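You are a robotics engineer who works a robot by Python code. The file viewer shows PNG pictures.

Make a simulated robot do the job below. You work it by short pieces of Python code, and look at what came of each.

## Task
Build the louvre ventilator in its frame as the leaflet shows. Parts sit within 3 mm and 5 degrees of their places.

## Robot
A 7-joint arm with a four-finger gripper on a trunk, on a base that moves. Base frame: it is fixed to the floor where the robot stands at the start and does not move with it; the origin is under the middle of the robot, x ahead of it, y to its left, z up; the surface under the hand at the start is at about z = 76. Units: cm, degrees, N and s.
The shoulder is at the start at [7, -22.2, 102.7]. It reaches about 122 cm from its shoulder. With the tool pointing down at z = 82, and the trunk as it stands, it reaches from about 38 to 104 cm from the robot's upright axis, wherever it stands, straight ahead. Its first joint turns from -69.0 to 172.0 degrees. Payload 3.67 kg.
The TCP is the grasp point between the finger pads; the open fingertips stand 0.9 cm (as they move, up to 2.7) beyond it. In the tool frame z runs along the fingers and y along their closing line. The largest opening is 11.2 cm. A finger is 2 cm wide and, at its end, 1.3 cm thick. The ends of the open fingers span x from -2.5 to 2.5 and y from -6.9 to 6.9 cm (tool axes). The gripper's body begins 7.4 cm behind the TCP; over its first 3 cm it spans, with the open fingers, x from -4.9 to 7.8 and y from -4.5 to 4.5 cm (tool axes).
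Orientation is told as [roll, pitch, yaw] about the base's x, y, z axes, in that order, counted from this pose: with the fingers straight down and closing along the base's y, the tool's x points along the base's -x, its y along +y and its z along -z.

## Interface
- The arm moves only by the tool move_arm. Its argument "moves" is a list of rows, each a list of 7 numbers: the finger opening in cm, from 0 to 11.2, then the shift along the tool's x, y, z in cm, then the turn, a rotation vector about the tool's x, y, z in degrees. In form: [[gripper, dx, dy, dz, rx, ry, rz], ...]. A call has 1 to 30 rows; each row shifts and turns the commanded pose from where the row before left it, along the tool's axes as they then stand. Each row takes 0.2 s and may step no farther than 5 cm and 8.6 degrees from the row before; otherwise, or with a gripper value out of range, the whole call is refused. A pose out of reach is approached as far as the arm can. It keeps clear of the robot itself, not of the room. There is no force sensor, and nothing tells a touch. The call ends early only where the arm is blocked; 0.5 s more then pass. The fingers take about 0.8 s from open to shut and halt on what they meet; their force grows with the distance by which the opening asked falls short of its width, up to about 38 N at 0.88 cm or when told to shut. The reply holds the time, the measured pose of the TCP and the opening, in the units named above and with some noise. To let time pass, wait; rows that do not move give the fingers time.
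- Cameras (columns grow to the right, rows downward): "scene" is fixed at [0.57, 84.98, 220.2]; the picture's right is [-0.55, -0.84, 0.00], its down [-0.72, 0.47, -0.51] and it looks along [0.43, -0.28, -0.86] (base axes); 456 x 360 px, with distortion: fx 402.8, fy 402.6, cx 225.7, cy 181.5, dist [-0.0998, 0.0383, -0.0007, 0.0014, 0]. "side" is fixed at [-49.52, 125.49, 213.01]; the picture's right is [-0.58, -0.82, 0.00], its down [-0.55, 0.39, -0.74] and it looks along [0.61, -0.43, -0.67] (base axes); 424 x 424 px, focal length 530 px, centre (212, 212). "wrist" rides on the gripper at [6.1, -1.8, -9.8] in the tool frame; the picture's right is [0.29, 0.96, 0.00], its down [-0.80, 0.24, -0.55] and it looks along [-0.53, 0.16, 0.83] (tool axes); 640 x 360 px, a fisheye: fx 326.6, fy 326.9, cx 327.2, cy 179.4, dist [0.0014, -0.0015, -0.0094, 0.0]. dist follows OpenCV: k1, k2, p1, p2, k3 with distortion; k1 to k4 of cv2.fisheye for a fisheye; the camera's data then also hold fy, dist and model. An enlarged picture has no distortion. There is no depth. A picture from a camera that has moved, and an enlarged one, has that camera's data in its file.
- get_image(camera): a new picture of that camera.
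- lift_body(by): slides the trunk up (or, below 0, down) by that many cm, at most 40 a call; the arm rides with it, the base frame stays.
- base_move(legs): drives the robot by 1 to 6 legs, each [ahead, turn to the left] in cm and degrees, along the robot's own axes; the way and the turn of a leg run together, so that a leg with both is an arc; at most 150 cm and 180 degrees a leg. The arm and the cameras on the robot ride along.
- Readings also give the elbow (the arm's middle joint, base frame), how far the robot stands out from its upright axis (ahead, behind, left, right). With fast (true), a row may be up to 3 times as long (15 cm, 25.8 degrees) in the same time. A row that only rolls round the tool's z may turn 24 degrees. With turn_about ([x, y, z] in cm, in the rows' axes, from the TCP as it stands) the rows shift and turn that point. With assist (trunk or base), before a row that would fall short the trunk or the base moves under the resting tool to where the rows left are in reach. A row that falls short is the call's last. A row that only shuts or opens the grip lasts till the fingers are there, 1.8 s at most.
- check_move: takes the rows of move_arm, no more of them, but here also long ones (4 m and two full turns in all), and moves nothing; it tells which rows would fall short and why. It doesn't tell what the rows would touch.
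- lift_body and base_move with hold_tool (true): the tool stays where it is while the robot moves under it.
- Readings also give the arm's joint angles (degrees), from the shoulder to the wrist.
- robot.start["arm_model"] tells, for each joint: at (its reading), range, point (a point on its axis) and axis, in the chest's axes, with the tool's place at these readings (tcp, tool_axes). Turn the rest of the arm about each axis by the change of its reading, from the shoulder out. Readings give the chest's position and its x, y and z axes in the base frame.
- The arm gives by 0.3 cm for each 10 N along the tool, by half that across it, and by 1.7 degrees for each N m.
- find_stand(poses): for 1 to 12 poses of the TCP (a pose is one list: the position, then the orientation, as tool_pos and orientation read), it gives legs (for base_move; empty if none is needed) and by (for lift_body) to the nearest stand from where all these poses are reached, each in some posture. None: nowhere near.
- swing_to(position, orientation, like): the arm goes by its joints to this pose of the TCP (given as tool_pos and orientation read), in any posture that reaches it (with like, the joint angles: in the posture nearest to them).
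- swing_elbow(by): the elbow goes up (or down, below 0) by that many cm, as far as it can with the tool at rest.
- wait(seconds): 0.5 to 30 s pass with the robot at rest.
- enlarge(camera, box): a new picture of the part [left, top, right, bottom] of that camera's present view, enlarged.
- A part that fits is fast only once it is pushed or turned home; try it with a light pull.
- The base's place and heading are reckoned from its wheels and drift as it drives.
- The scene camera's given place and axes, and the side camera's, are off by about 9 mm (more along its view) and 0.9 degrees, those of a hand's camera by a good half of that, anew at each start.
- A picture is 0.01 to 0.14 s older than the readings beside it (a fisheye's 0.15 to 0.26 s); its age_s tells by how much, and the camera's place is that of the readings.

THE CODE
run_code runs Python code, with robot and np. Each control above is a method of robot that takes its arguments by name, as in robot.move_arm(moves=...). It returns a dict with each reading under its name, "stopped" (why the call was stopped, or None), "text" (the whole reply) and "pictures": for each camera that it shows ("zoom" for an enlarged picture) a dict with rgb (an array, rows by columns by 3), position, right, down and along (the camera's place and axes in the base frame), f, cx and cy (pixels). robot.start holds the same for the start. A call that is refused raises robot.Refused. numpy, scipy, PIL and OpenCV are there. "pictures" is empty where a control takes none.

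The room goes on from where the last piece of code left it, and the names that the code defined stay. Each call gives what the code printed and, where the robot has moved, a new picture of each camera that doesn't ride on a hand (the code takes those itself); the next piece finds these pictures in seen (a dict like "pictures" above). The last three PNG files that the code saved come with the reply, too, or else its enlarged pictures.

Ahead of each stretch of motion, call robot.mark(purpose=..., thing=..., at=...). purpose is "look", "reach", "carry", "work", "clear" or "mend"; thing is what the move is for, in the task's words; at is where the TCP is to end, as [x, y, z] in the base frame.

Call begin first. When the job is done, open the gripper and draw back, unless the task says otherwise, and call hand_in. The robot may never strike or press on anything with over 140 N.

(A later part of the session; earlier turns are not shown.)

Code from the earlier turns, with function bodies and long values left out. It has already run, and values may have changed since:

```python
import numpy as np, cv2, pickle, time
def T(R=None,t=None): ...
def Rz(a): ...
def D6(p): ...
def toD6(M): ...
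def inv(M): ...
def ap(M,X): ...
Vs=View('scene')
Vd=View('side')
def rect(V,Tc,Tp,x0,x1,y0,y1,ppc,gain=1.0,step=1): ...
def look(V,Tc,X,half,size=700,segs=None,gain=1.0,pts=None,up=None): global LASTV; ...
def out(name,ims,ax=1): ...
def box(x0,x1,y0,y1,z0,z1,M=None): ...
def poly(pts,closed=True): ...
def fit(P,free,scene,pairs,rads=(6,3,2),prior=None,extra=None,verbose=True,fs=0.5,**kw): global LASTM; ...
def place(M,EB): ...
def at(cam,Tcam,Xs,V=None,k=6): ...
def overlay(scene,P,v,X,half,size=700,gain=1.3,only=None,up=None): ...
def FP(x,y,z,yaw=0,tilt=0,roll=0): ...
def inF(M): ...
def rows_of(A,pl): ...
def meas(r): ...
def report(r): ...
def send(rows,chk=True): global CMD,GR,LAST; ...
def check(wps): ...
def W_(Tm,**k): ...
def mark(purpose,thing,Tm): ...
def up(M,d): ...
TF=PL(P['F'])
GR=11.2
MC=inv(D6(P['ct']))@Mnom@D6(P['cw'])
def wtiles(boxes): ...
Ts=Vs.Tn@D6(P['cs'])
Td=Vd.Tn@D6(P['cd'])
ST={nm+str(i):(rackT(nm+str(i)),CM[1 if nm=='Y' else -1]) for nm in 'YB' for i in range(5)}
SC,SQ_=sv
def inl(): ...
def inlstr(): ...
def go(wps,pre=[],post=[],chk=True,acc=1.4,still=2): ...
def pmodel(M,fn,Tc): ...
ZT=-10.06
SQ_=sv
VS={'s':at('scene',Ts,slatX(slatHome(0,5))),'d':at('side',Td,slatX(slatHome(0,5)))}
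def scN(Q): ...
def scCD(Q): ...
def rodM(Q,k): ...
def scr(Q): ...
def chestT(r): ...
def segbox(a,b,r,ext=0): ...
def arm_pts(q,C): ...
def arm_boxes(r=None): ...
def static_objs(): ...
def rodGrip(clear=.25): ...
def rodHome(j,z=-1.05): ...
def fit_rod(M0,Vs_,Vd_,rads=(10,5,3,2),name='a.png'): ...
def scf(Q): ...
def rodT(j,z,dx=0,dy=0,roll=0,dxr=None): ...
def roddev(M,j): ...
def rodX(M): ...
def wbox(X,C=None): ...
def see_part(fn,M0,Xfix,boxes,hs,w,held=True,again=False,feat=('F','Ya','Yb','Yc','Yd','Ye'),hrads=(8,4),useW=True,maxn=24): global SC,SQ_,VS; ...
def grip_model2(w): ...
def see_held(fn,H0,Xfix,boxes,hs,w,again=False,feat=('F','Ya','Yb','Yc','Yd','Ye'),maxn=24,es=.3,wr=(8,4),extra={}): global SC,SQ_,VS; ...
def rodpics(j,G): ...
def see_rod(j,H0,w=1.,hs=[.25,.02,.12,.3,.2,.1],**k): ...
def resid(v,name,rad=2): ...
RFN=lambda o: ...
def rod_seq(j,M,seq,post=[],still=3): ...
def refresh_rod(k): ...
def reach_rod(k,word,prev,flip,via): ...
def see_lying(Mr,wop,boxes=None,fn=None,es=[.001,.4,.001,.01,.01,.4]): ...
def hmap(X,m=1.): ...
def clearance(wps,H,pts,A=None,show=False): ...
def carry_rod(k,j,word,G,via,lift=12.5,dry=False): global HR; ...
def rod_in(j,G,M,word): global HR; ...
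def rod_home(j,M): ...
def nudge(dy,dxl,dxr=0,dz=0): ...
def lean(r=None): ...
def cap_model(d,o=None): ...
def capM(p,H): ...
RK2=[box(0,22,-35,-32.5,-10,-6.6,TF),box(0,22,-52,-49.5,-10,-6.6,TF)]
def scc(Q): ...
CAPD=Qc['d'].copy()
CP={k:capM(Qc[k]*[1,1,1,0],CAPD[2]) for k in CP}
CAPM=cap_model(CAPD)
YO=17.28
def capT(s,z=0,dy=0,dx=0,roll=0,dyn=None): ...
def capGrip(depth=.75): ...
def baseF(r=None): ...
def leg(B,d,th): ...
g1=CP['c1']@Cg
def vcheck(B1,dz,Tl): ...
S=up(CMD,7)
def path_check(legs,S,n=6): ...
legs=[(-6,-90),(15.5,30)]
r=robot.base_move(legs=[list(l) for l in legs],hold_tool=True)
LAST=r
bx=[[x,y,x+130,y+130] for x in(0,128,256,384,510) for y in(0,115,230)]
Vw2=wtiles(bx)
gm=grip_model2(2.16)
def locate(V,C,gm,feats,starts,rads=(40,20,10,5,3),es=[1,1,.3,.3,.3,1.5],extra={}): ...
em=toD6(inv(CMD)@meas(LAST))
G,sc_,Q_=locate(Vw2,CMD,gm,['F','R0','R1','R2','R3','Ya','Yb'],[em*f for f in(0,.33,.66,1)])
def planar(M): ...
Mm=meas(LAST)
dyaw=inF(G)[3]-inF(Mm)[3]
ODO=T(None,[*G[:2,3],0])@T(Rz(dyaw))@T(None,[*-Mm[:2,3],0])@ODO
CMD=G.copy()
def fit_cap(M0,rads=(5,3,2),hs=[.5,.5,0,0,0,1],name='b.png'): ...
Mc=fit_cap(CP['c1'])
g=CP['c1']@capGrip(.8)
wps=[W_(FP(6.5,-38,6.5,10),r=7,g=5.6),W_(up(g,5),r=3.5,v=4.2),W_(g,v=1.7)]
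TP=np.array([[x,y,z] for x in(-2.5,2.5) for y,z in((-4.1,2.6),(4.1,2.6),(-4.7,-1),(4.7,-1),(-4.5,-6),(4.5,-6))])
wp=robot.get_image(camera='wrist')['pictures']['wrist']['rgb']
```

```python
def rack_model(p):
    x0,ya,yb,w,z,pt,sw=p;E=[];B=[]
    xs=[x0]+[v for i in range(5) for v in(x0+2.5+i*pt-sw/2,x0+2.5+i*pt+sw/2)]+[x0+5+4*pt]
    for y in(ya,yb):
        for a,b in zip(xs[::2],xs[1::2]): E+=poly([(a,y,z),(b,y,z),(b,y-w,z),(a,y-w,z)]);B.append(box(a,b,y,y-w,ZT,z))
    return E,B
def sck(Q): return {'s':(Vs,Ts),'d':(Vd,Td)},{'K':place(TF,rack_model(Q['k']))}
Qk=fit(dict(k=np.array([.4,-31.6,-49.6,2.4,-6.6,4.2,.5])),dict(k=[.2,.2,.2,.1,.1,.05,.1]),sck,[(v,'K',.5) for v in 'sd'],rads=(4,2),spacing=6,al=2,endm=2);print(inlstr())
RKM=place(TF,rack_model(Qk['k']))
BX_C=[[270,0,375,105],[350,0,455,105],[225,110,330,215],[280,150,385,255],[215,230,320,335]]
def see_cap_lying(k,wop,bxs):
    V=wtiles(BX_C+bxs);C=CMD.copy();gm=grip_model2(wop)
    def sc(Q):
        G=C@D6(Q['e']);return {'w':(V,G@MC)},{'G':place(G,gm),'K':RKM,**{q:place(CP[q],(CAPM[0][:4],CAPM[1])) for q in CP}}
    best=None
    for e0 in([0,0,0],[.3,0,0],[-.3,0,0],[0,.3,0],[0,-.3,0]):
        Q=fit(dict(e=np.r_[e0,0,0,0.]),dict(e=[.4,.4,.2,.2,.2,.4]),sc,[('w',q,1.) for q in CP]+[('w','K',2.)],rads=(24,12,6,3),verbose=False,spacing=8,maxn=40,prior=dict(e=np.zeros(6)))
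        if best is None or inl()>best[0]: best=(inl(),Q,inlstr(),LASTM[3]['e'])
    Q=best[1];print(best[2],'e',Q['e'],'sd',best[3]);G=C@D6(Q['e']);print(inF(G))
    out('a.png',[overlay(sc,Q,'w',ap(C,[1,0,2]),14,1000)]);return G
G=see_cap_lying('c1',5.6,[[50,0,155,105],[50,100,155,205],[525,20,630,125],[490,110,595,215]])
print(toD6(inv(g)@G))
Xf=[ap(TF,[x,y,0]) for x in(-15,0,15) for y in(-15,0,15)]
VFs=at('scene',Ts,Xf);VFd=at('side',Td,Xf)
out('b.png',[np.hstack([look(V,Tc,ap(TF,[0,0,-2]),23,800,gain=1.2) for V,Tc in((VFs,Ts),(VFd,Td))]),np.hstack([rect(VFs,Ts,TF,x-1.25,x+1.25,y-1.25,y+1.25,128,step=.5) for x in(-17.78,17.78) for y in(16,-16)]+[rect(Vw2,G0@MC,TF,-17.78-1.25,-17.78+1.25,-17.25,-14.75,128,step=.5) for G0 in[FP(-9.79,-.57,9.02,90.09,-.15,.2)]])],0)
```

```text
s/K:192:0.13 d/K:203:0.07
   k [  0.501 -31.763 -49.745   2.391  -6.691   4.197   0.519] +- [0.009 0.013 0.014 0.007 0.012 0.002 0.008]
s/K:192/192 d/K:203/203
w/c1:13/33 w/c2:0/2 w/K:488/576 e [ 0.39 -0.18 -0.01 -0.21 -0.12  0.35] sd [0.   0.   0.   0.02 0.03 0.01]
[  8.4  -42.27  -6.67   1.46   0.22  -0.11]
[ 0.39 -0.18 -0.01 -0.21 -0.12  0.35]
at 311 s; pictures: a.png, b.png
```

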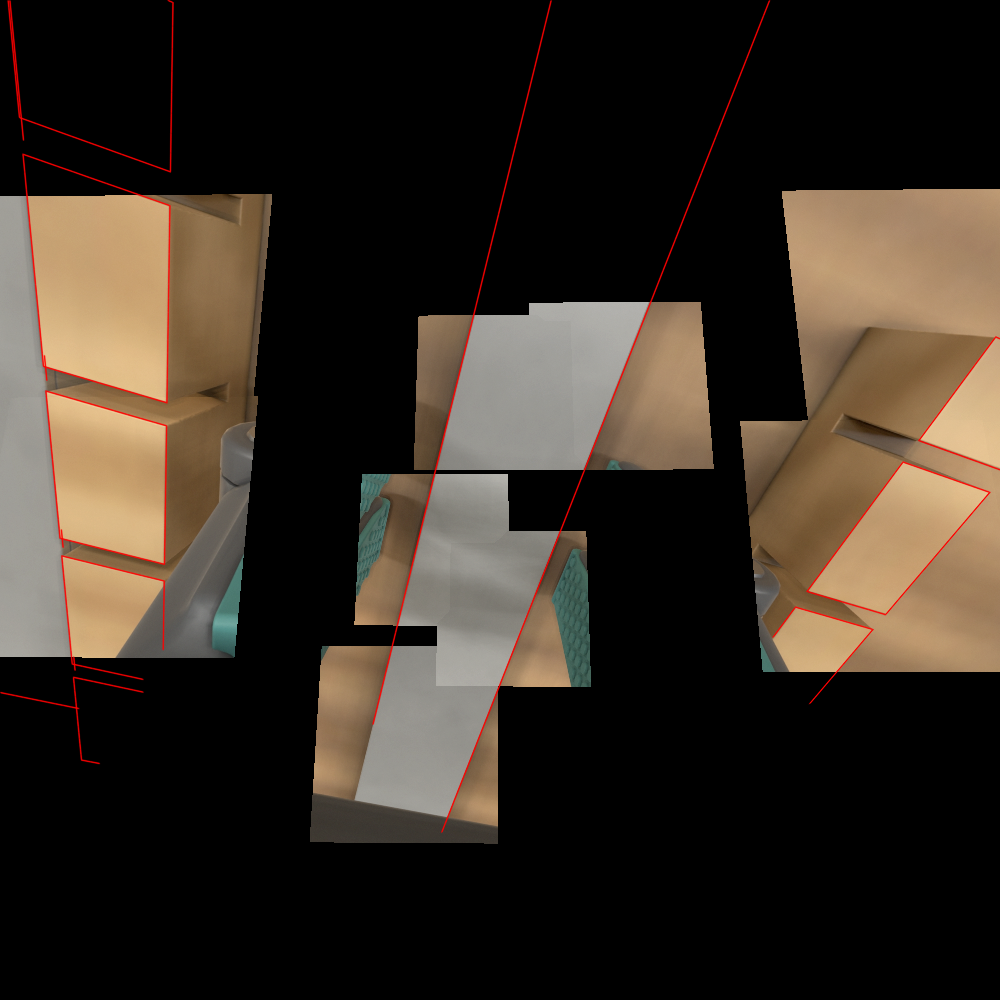

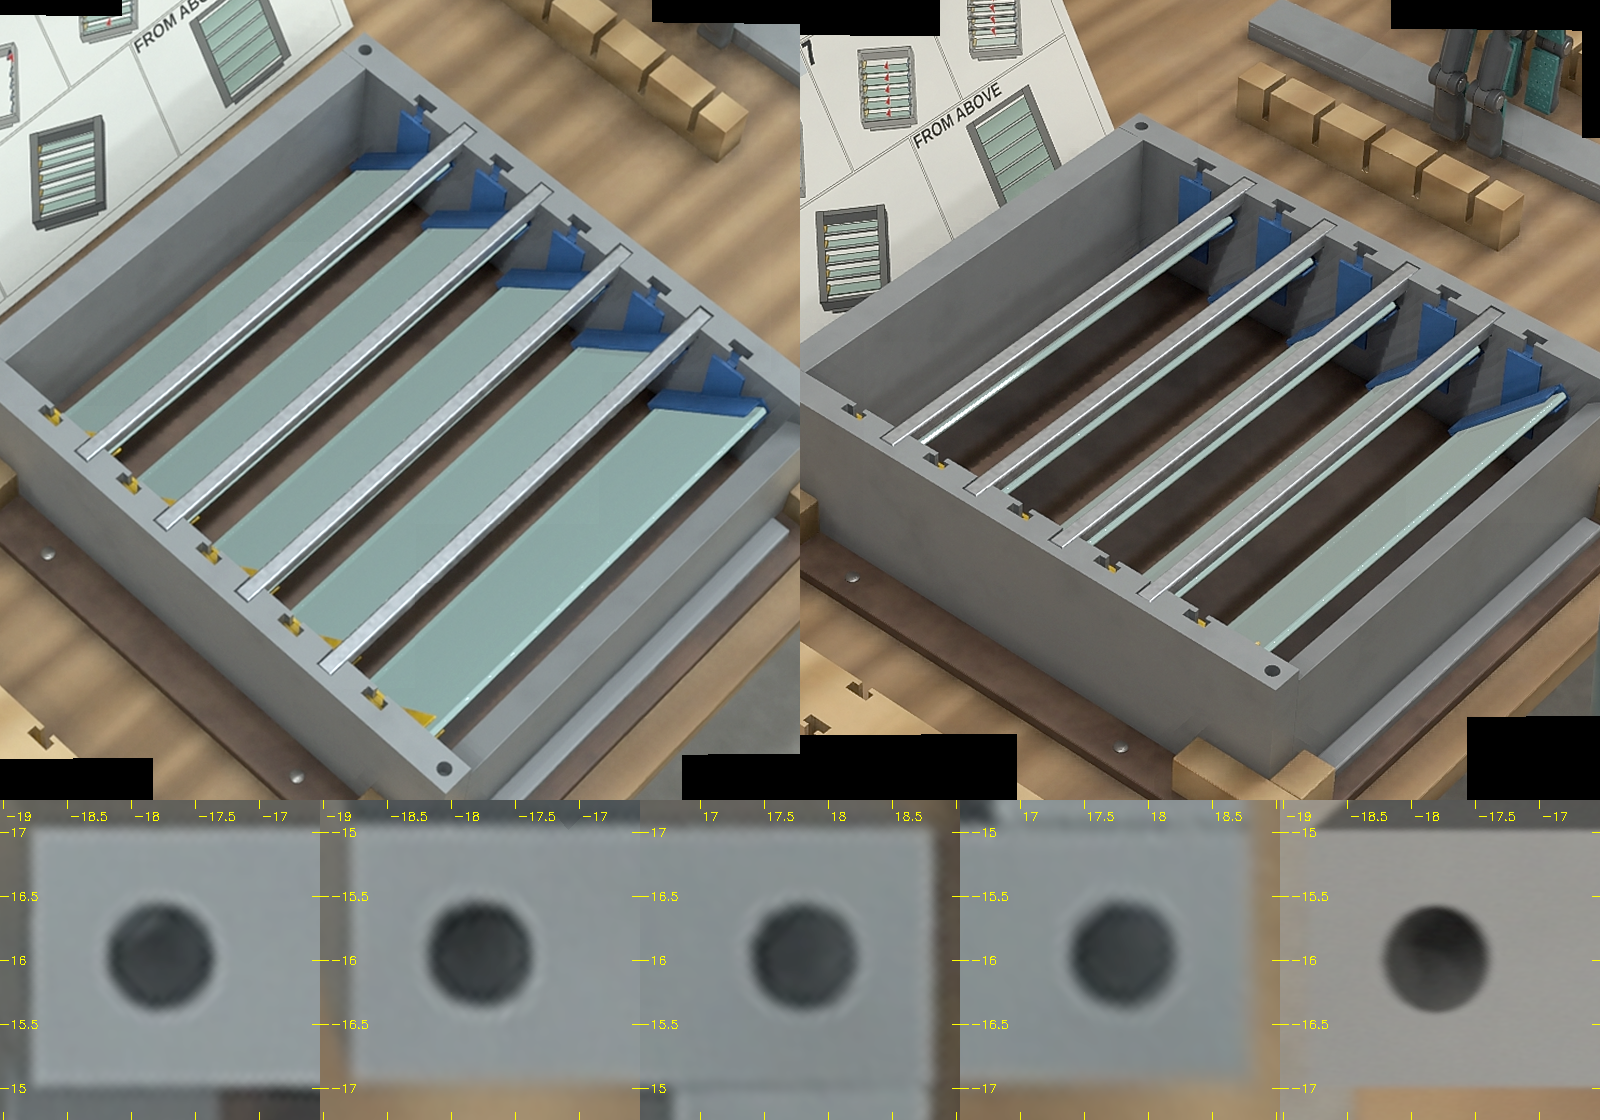

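```python
CPTS=np.array([[x,y,z] for x in np.linspace(-18.8,18.8,20) for y,z in((0,-1.48),(-1.28,-1.48),(-3.85,-.25))])
e=toD6(inv(G)@g);HC_=inv(g)@CP['c1']
hov=capT(1,1.8,dy=.12,roll=4)@inv(HC_);print(inF(hov))
A=CMD@D6(e*[1,1,0,0,0,1])
wps=[W_(up(A,13.2),r=4.5,v=3.6),W_(up(hov,2.4),r=2.3,v=4.1),W_(hov,v=1.4)]
c=clearance(wps,HC_,CPTS,A=A);print(c.round(1));assert c.min()>.4;assert 'every row' in check(wps)
mark('reach','left cover strip',g)
h=e*[.5,.5,0,0,0,.5]
send([[5.1,*h],[4.6,*h],[0,0,0,0,0,0,0]])
print(LAST['gripper_width']);assert 3.4<LAST['gripper_width']<4.1
mark('carry','left cover strip',hov)
go(wps,still=3);lean()
wp=robot.get_image(camera='wrist')['pictures']['wrist']['rgb']
out('a.png',[cv2.resize(wp,None,fx=2,fy=2)])
```

```text
[ 0.   15.24  3.9  -0.    4.   -0.  ]
[99.  99.  99.  99.  99.   9.5  9.5 99.   8.8  3.1  3.1  3.   3.   3.   3.   3.   3.   3.   3.   2.5  1.3  0.6]
t 312.7 stop None F [  9.03 -41.91  -6.53   2.29   0.2    0.01] cmd [  9.16 -41.9   -6.68   2.16  -0.     0.  ] g 3.84 q [ 95   9   5  52  -9 -43 -29] chest 133.28
3.84
t 317.9 stop None F [-0.   15.27  3.92 -0.21  3.8  -0.11] cmd [ 0.   15.24  3.9  -0.    4.    0.  ] g 3.84 q [120 -20  26 100 -27 -21  30] chest 133.33
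lean roll 0.00 pitch 0.02 out [69.0, 28.0, 30.0, 30.7] chest [-4.77, 40.33, 133.33]
at 318 s; pictures: scene, side, a.png
```

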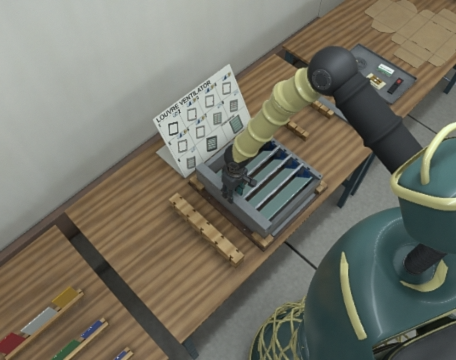

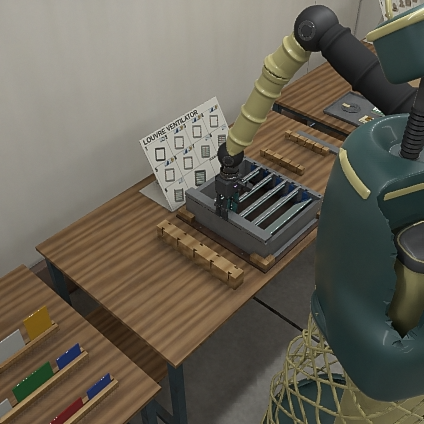

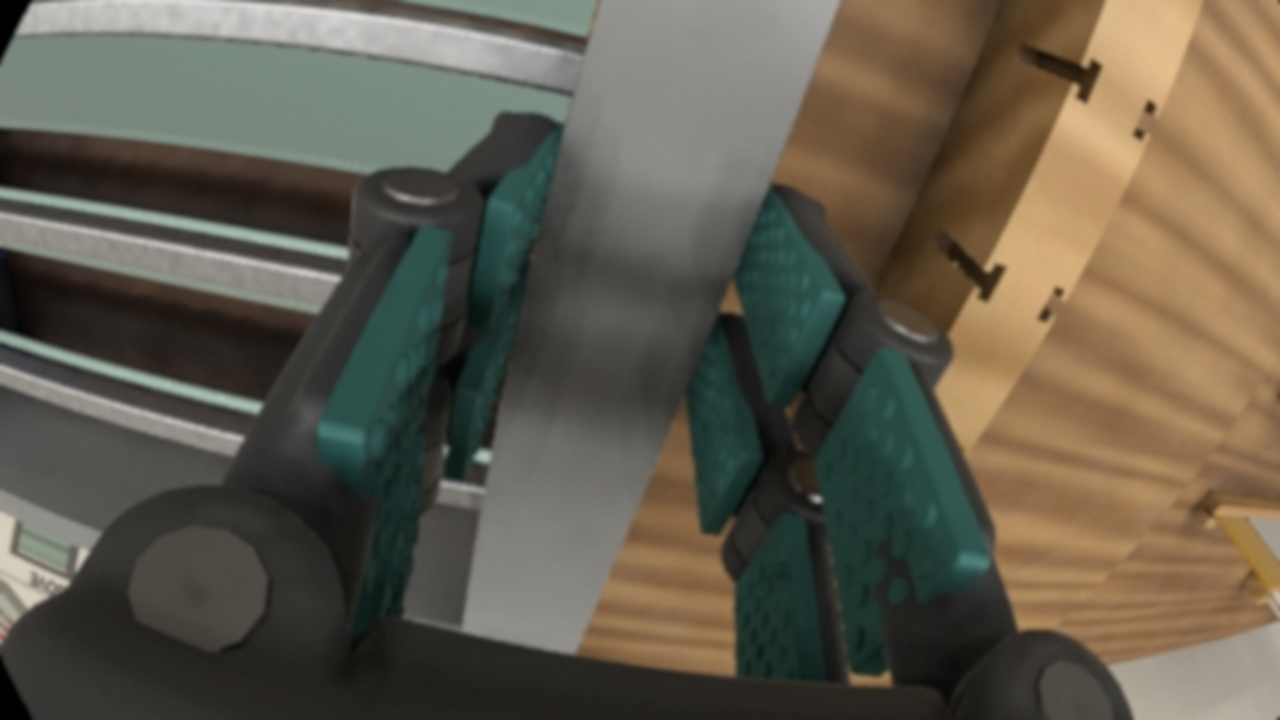

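```python
src='''
def capdev(M,s):
    """the peg tips: x, outward y, z over the wall top (near, far); roll"""
    A=inv(TF)@M;yp=YO-16.;p=ap(A,[[-s*17.78,-yp,-CAPD[2]],[s*17.78,-yp,-CAPD[2]]]);roll=np.degrees(np.arcsin(A[2,1]))
    dx=p[:,0].mean();dy=s*p[:,1]-16.
    with np.printoptions(precision=3): print('dx %.3f'%dx,'dy out (near,far)',dy,'peg tip z',p[:,2],'roll %.2f'%roll)
    return dx,dy,p[:,2],roll
def cappics(s,G,M):
    out('a.png',[np.hstack([overlay(SC,SQ_,v,ap(TF,[x,s*15.7,.5]),3.3,400,gain=1.2) for v in 'sd' for x in(-17.5,17.5)]),np.hstack([look(VS[v],Tc,ap(TF,[x,s*15.7,.5]),3.3,400,gain=1.2) for v,Tc in(('s',Ts),('d',Td)) for x in(-17.5,17.5)]),np.hstack([overlay(SC,SQ_,'w',ap(G,[1,y,3]),9,533) for y in(-8,0,8)])],0)
def see_cap(s,H0,hs=[.15,.03,.1,.6,.3,.1],bxs=[],feat=('F','rk','R0','R1','R2','R3'),**k):
    ex={'R%d'%j:(pmodel(rodHome(j),RFN,CMD@MC)[0],[]) for j in range(4)}
    X=ap(CMD@H0,[[x,-1.9,-.5] for x in(-16,0,16)])
    G,M,Mf=see_held(lambda o:CAPM,H0,X,BX_C+bxs,hs,3.85,feat=feat,extra=ex,**k);capdev(Mf,s);capdev(M,s);cappics(s,G,M);return G,M
'''
open('lib25.py','w').write(src);exec(src)
for j in range(4): ST['rod%d'%j]=(rodHome(j),([],[(np.eye(4),np.array([16.2,.42,.42]))]))
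BXL=[[170,0,275,105],[60,0,165,105],[70,90,175,195],[10,160,115,265],[500,0,605,105],[470,90,575,195]]
G,M=see_cap(1,HC_,bxs=BXL);print(toD6(inv(G)@M))
```

```text
w/rk:19/23 w/R1:12/17 w/R2:6/13 w/R3:9/17 s/Ps:68/80 d/Pd:78/82 w/Pw:12/17 sd [0.01 0.01 0.01 0.05 0.1  0.05]
tool [ 0.28 15.09  3.86 -0.37  4.3  -0.03] e [-0.28 -0.15  0.02 -0.3  -0.03  0.37] h [-0.07 -0.02 -0.03 -0.12 -0.13 -0.02]
dx 0.205 dy out (near,far) [ 0.114 -0.138] peg tip z [0.508 0.575] roll 4.16
dx 0.222 dy out (near,far) [ 0.093 -0.154] peg tip z [0.475 0.551] roll 4.17
[  0.07   1.91   1.93  -0.03 179.87   0.19]
at 318 s; pictures: a.png
```

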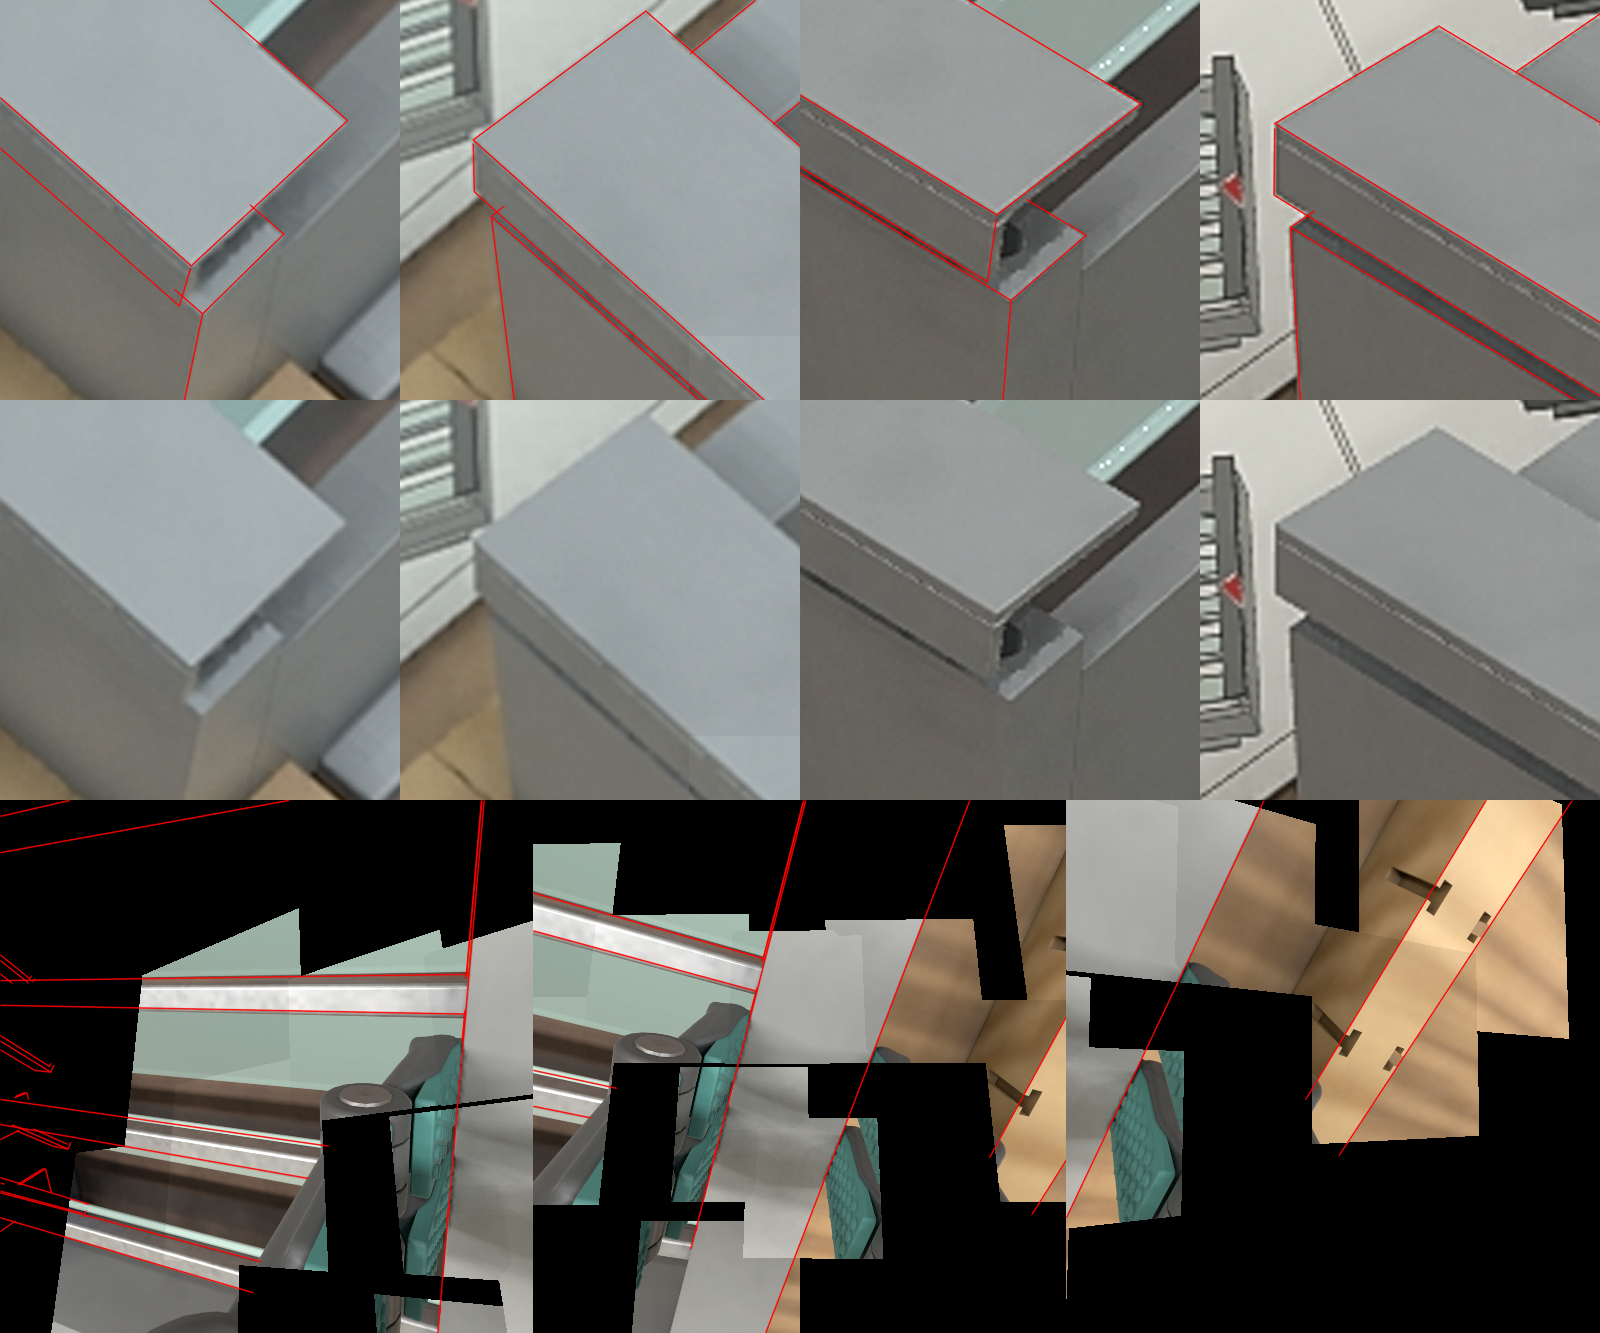

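```python
Pe=M@T(np.array([[0,0,-1.],[-1,0,0],[0,1,0]]),[-CAPD[0]/2,0,0])
Pf=TF@T(np.array([[0,0,-1.],[-1,0,0],[0,1,0]]),[-18.79,17,0])
out('a.png',[np.hstack([rect(VS[v],Tc,Pe,-1,4.5,-2.5,1,140,gain=1.6,step=.5) for v,Tc in(('d',Td),('s',Ts))]),np.hstack([look(VS[v],Tc,ap(TF,[-18,16.2,.6]),1.8,770,gain=1.7) for v,Tc in(('d',Td),('s',Ts))])],0)
```

```text
at 318 s; pictures: a.png
```

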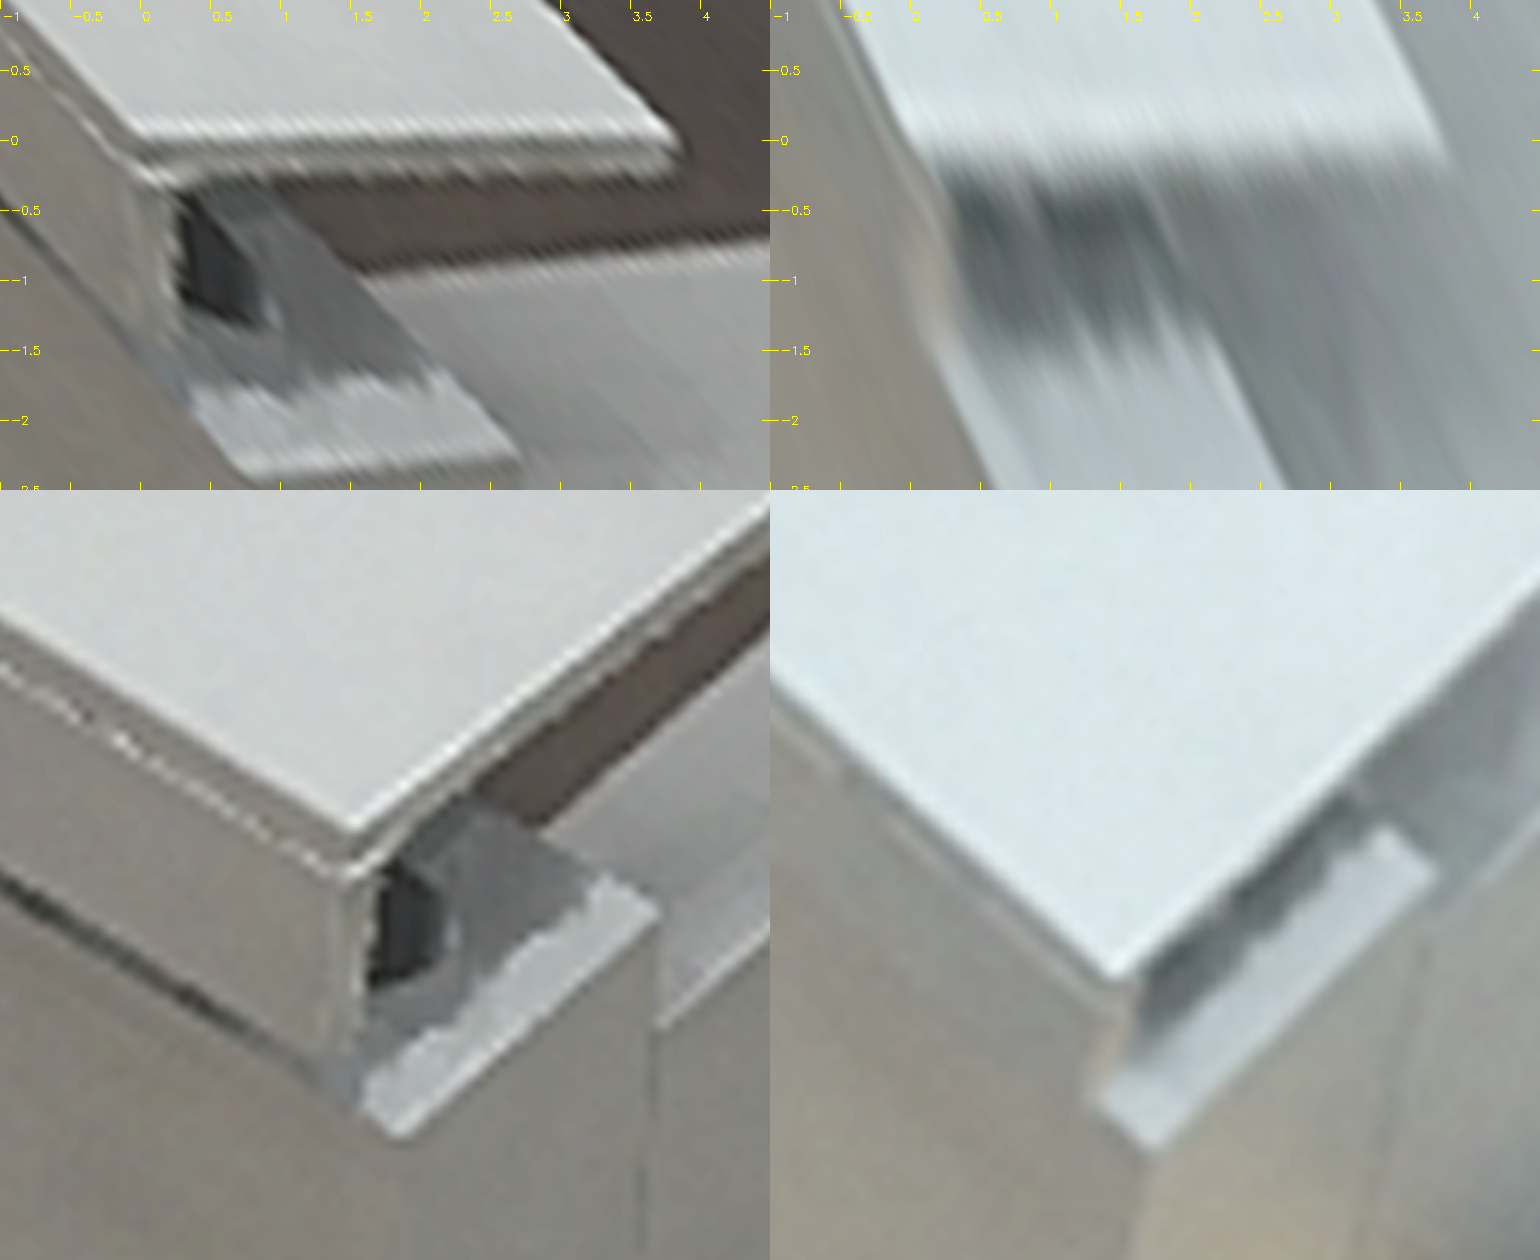

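```python
YO=17.34;CAPD[2]=1.49;CAPD[3:]=.29;CAPM=cap_model(CAPD);capdev(M,1)
def cap_seq(s,M,seq,post=[],still=3):
    K=inv(M)@CMD;pl=[(capT(s,*q)@K,GR) for q in seq]
    send(rows_of(CMD,pl)+[[g,0,0,0,0,0,0] for g in post]+[[post[-1] if post else GR,0,0,0,0,0,0]]*still);return K
HC_=inv(G)@M
mark('work','left cover strip',capT(1)@inv(HC_))
cap_seq(1,M,[(1.6,.1,0,4),(1.32,.13,0,4),(1.1,.12,0,4),(.96,.03,0,3.7),(.82,-.05,0,3.2)])
G,M=see_cap(1,HC_,hs=[.03,.03,.05,.6,.3,.1],bxs=BXL)
```

```text
dx 0.222 dy out (near,far) [ 0.034 -0.213] peg tip z [0.459 0.535] roll 4.17
t 319.6 stop None F [-0.29 15.39  3.02  0.19  3.    0.21] cmd [-0.21 15.34  3.03  0.4   3.02  0.15] g 3.84 q [118 -18  28  99 -37 -23  38] chest 133.4
w/rk:21/21 w/R1:12/16 w/R2:7/14 w/R3:7/15 s/Ps:56/78 d/Pd:76/81 w/Pw:13/18 sd [0.01 0.01 0.01 0.05 0.11 0.05]
tool [-0.06 15.28  2.97 -0.    3.    0.12] e [-0.15 -0.06  0.06  0.02 -0.03  0.4 ] h [ 0.09 -0.03  0.08  0.41  0.14  0.07]
dx -0.054 dy out (near,far) [0.    0.032] peg tip z [-0.292 -0.371] roll 3.31
dx -0.048 dy out (near,far) [-0.01   0.018] peg tip z [-0.311 -0.392] roll 3.29
at 320 s; pictures: scene, side, a.png
```

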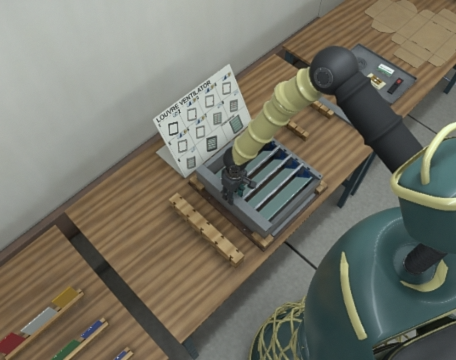

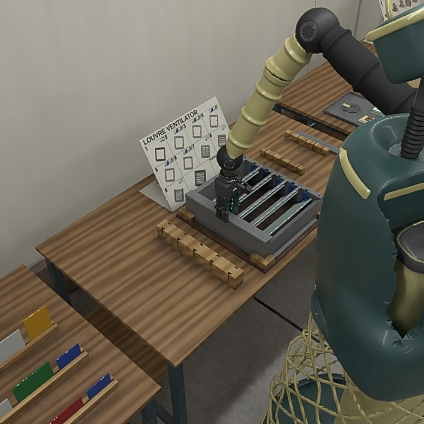

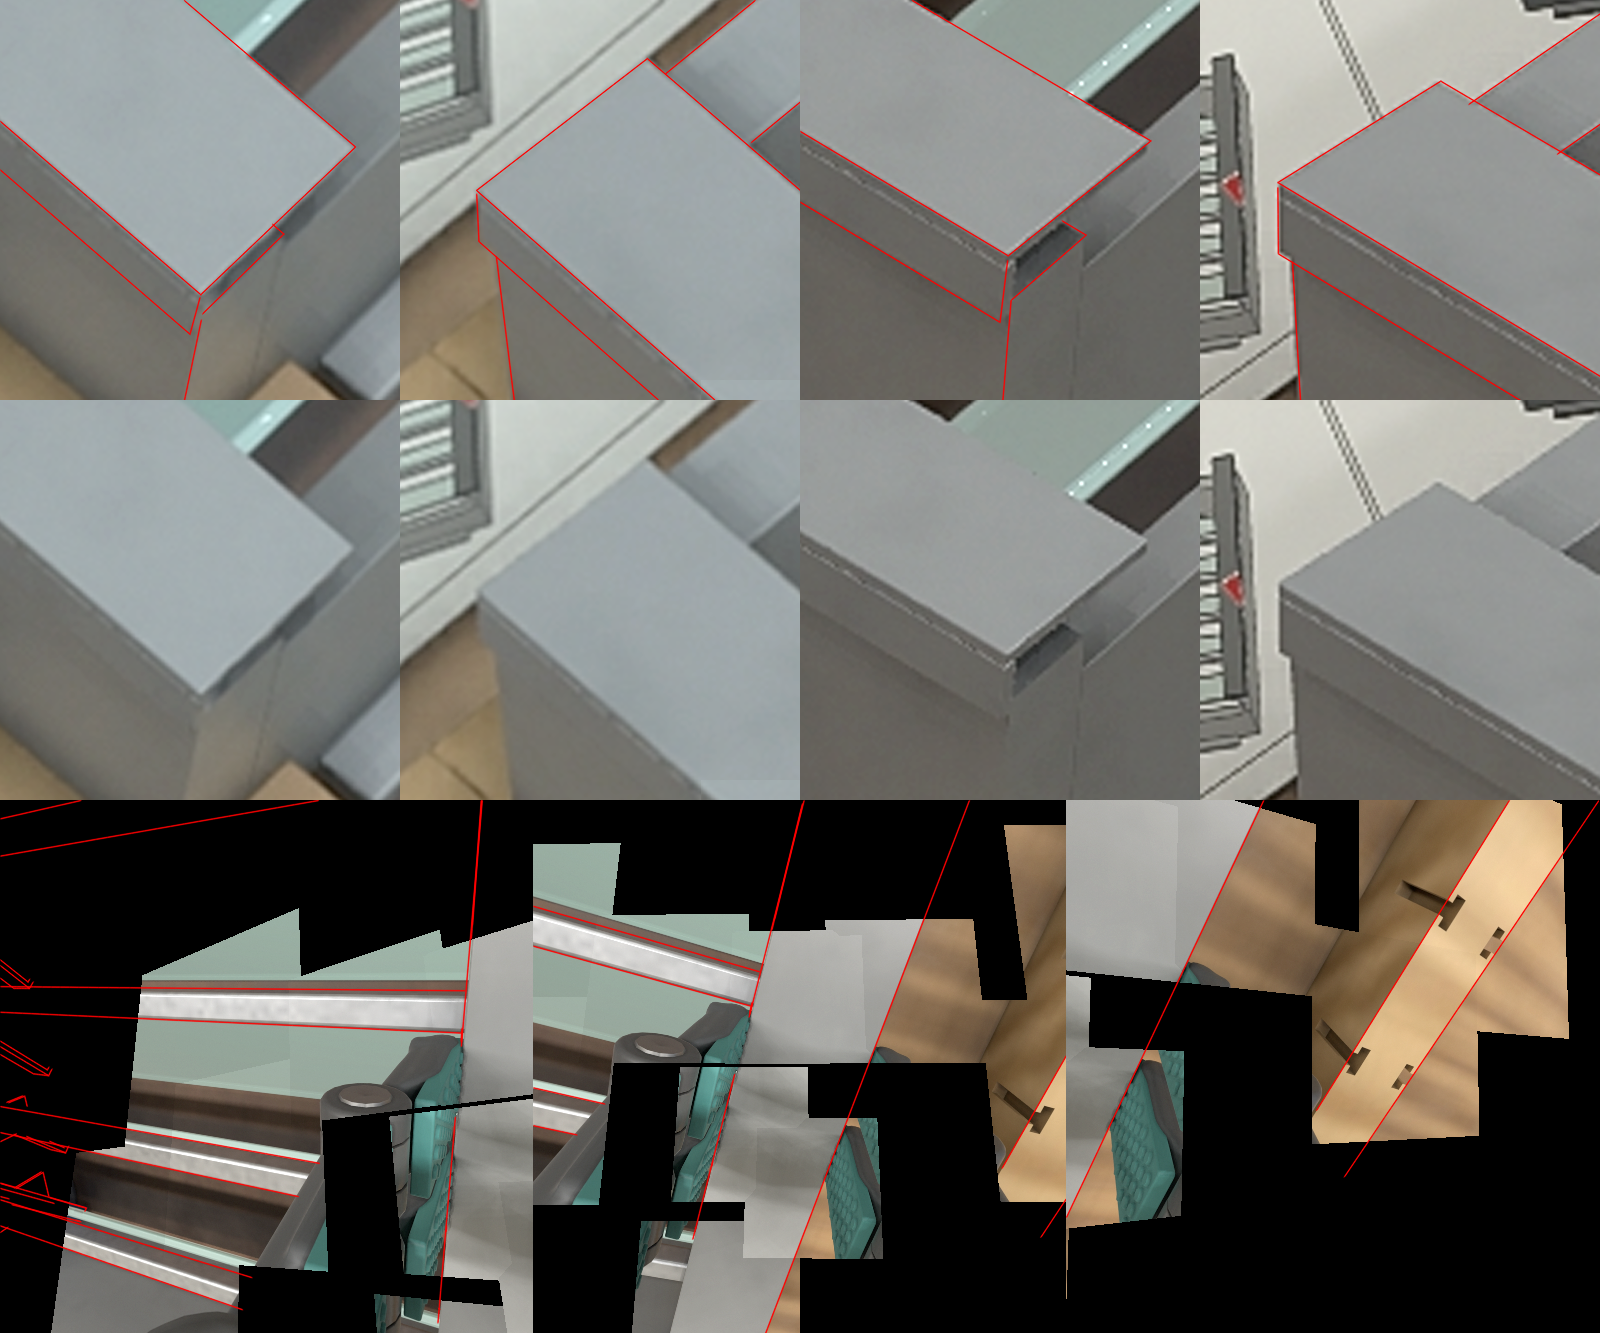

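```python
K=cap_seq(1,M,[(.6,0,0.01,1.8),(.3,0,.02,.5),(0,0,.02,0),(-.3,0,.02,0),(-.6,0,.02,0)])
C0=CMD.copy();CMD=up(CMD,.6)
try: G,M=see_cap(1,HC_,hs=[.05,.03,.1,.8,.3,.1],bxs=BXL)
finally: CMD=C0
```

```text
t 321.3 stop None F [-0.22 15.68  2.21  0.29 -0.1  -0.  ] cmd [-0.15 15.53  1.61  0.35 -0.27  0.02] g 3.84 q [117 -18  30  98 -47 -26  48] chest 133.2
w/rk:19/19 w/R1:2/16 w/R2:5/14 w/R3:7/16 s/Ps:58/77 d/Pd:76/81 w/Pw:15/19 sd [0.01 0.01 0.01 0.05 0.11 0.05]
tool [-0.19 15.45  2.27  0.08 -0.34  0.05] e [ 0.04 -0.08 -0.05  0.07  0.04  0.27] h [ 0.25  0.   -0.03  0.81  0.02  0.01]
dx -0.007 dy out (near,far) [-0.014  0.038] peg tip z [-1.232 -1.191] roll 0.23
dx -0.016 dy out (near,far) [0.    0.043] peg tip z [-1.214 -1.183] roll 0.35
at 321 s; pictures: scene, side, a.png
```

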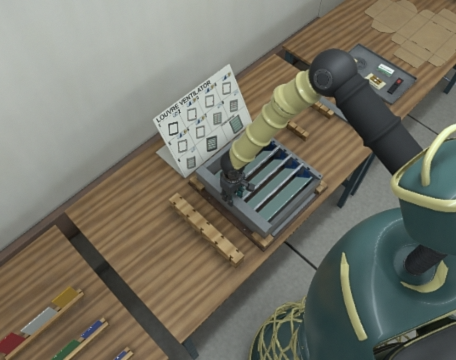

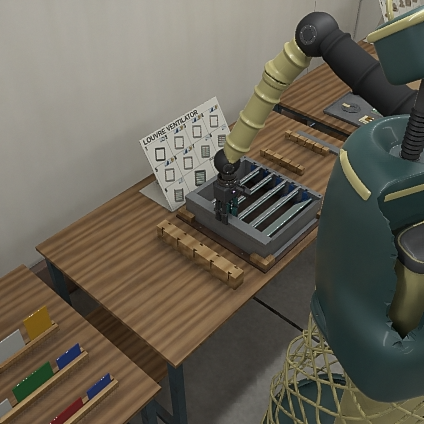

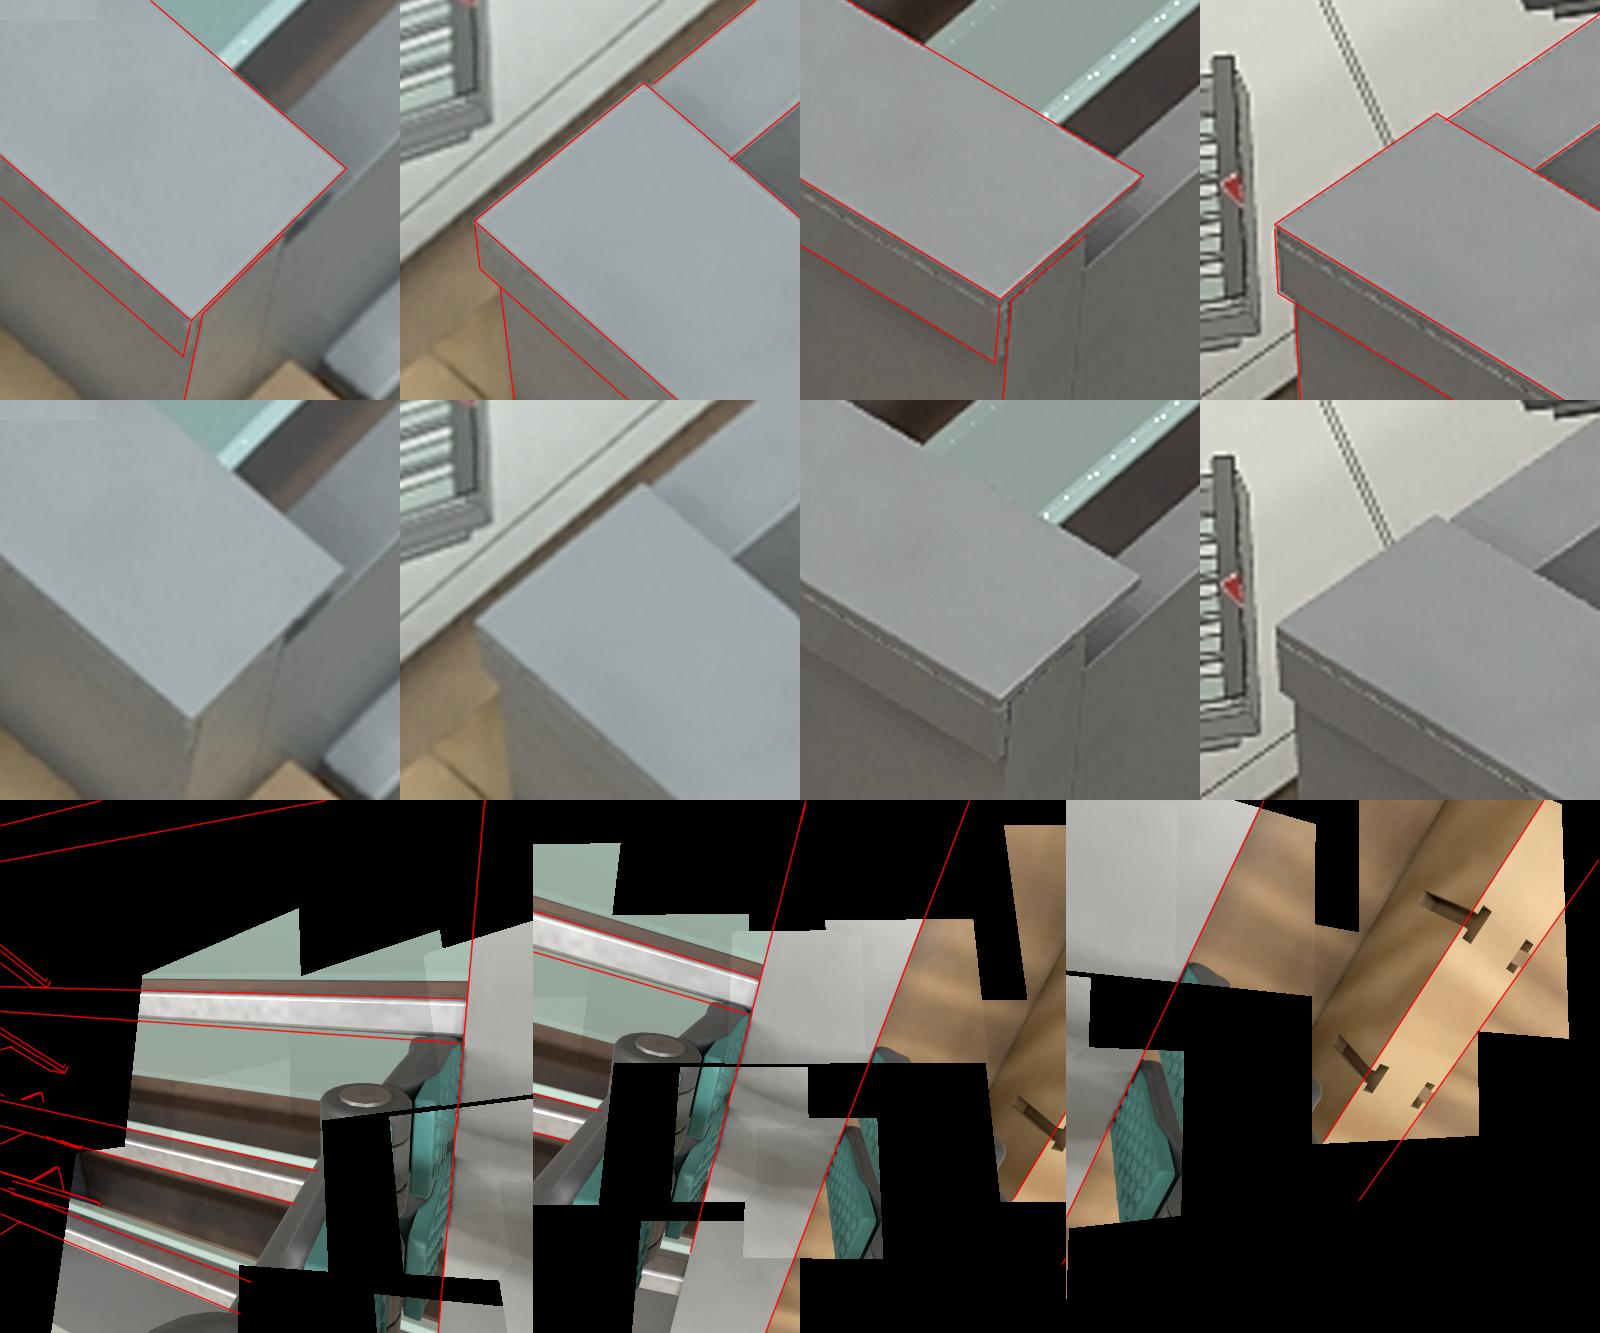

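```python
Cseat=up(CMD,.6)
send(rows_of(CMD,[(up(Cseat,-.2),0),(up(Cseat,.22),0)])+[[0]*7]*3)
HC2=inv(G)@M
G,M=see_cap(1,HC2,hs=[.05,.03,.1,.8,.3,.1],bxs=BXL)
```

```text
t 322.9 stop None F [-0.16 15.62  2.44  0.39 -0.4  -0.  ] cmd [-0.15 15.53  2.43  0.35 -0.27  0.02] g 3.84 q [116 -16  31  98 -51 -28  51] chest 133.41
w/rk:19/19 w/R1:8/17 w/R2:3/13 w/R3:7/17 s/Ps:58/76 d/Pd:77/81 w/Pw:15/20 sd [0.01 0.01 0.01 0.05 0.11 0.04]
tool [-0.15 15.44  2.58  0.05 -0.55  0.17] e [ 0.   -0.09 -0.14  0.28  0.15  0.3 ] h [-0.01  0.   -0.02  0.12 -0.01 -0.01]
dx 0.002 dy out (near,far) [-0.001  0.015] peg tip z [-0.884 -0.928] roll 0.34
dx 0.004 dy out (near,far) [-0.011  0.011] peg tip z [-0.894 -0.932] roll 0.26
at 323 s; pictures: scene, side, a.png
```

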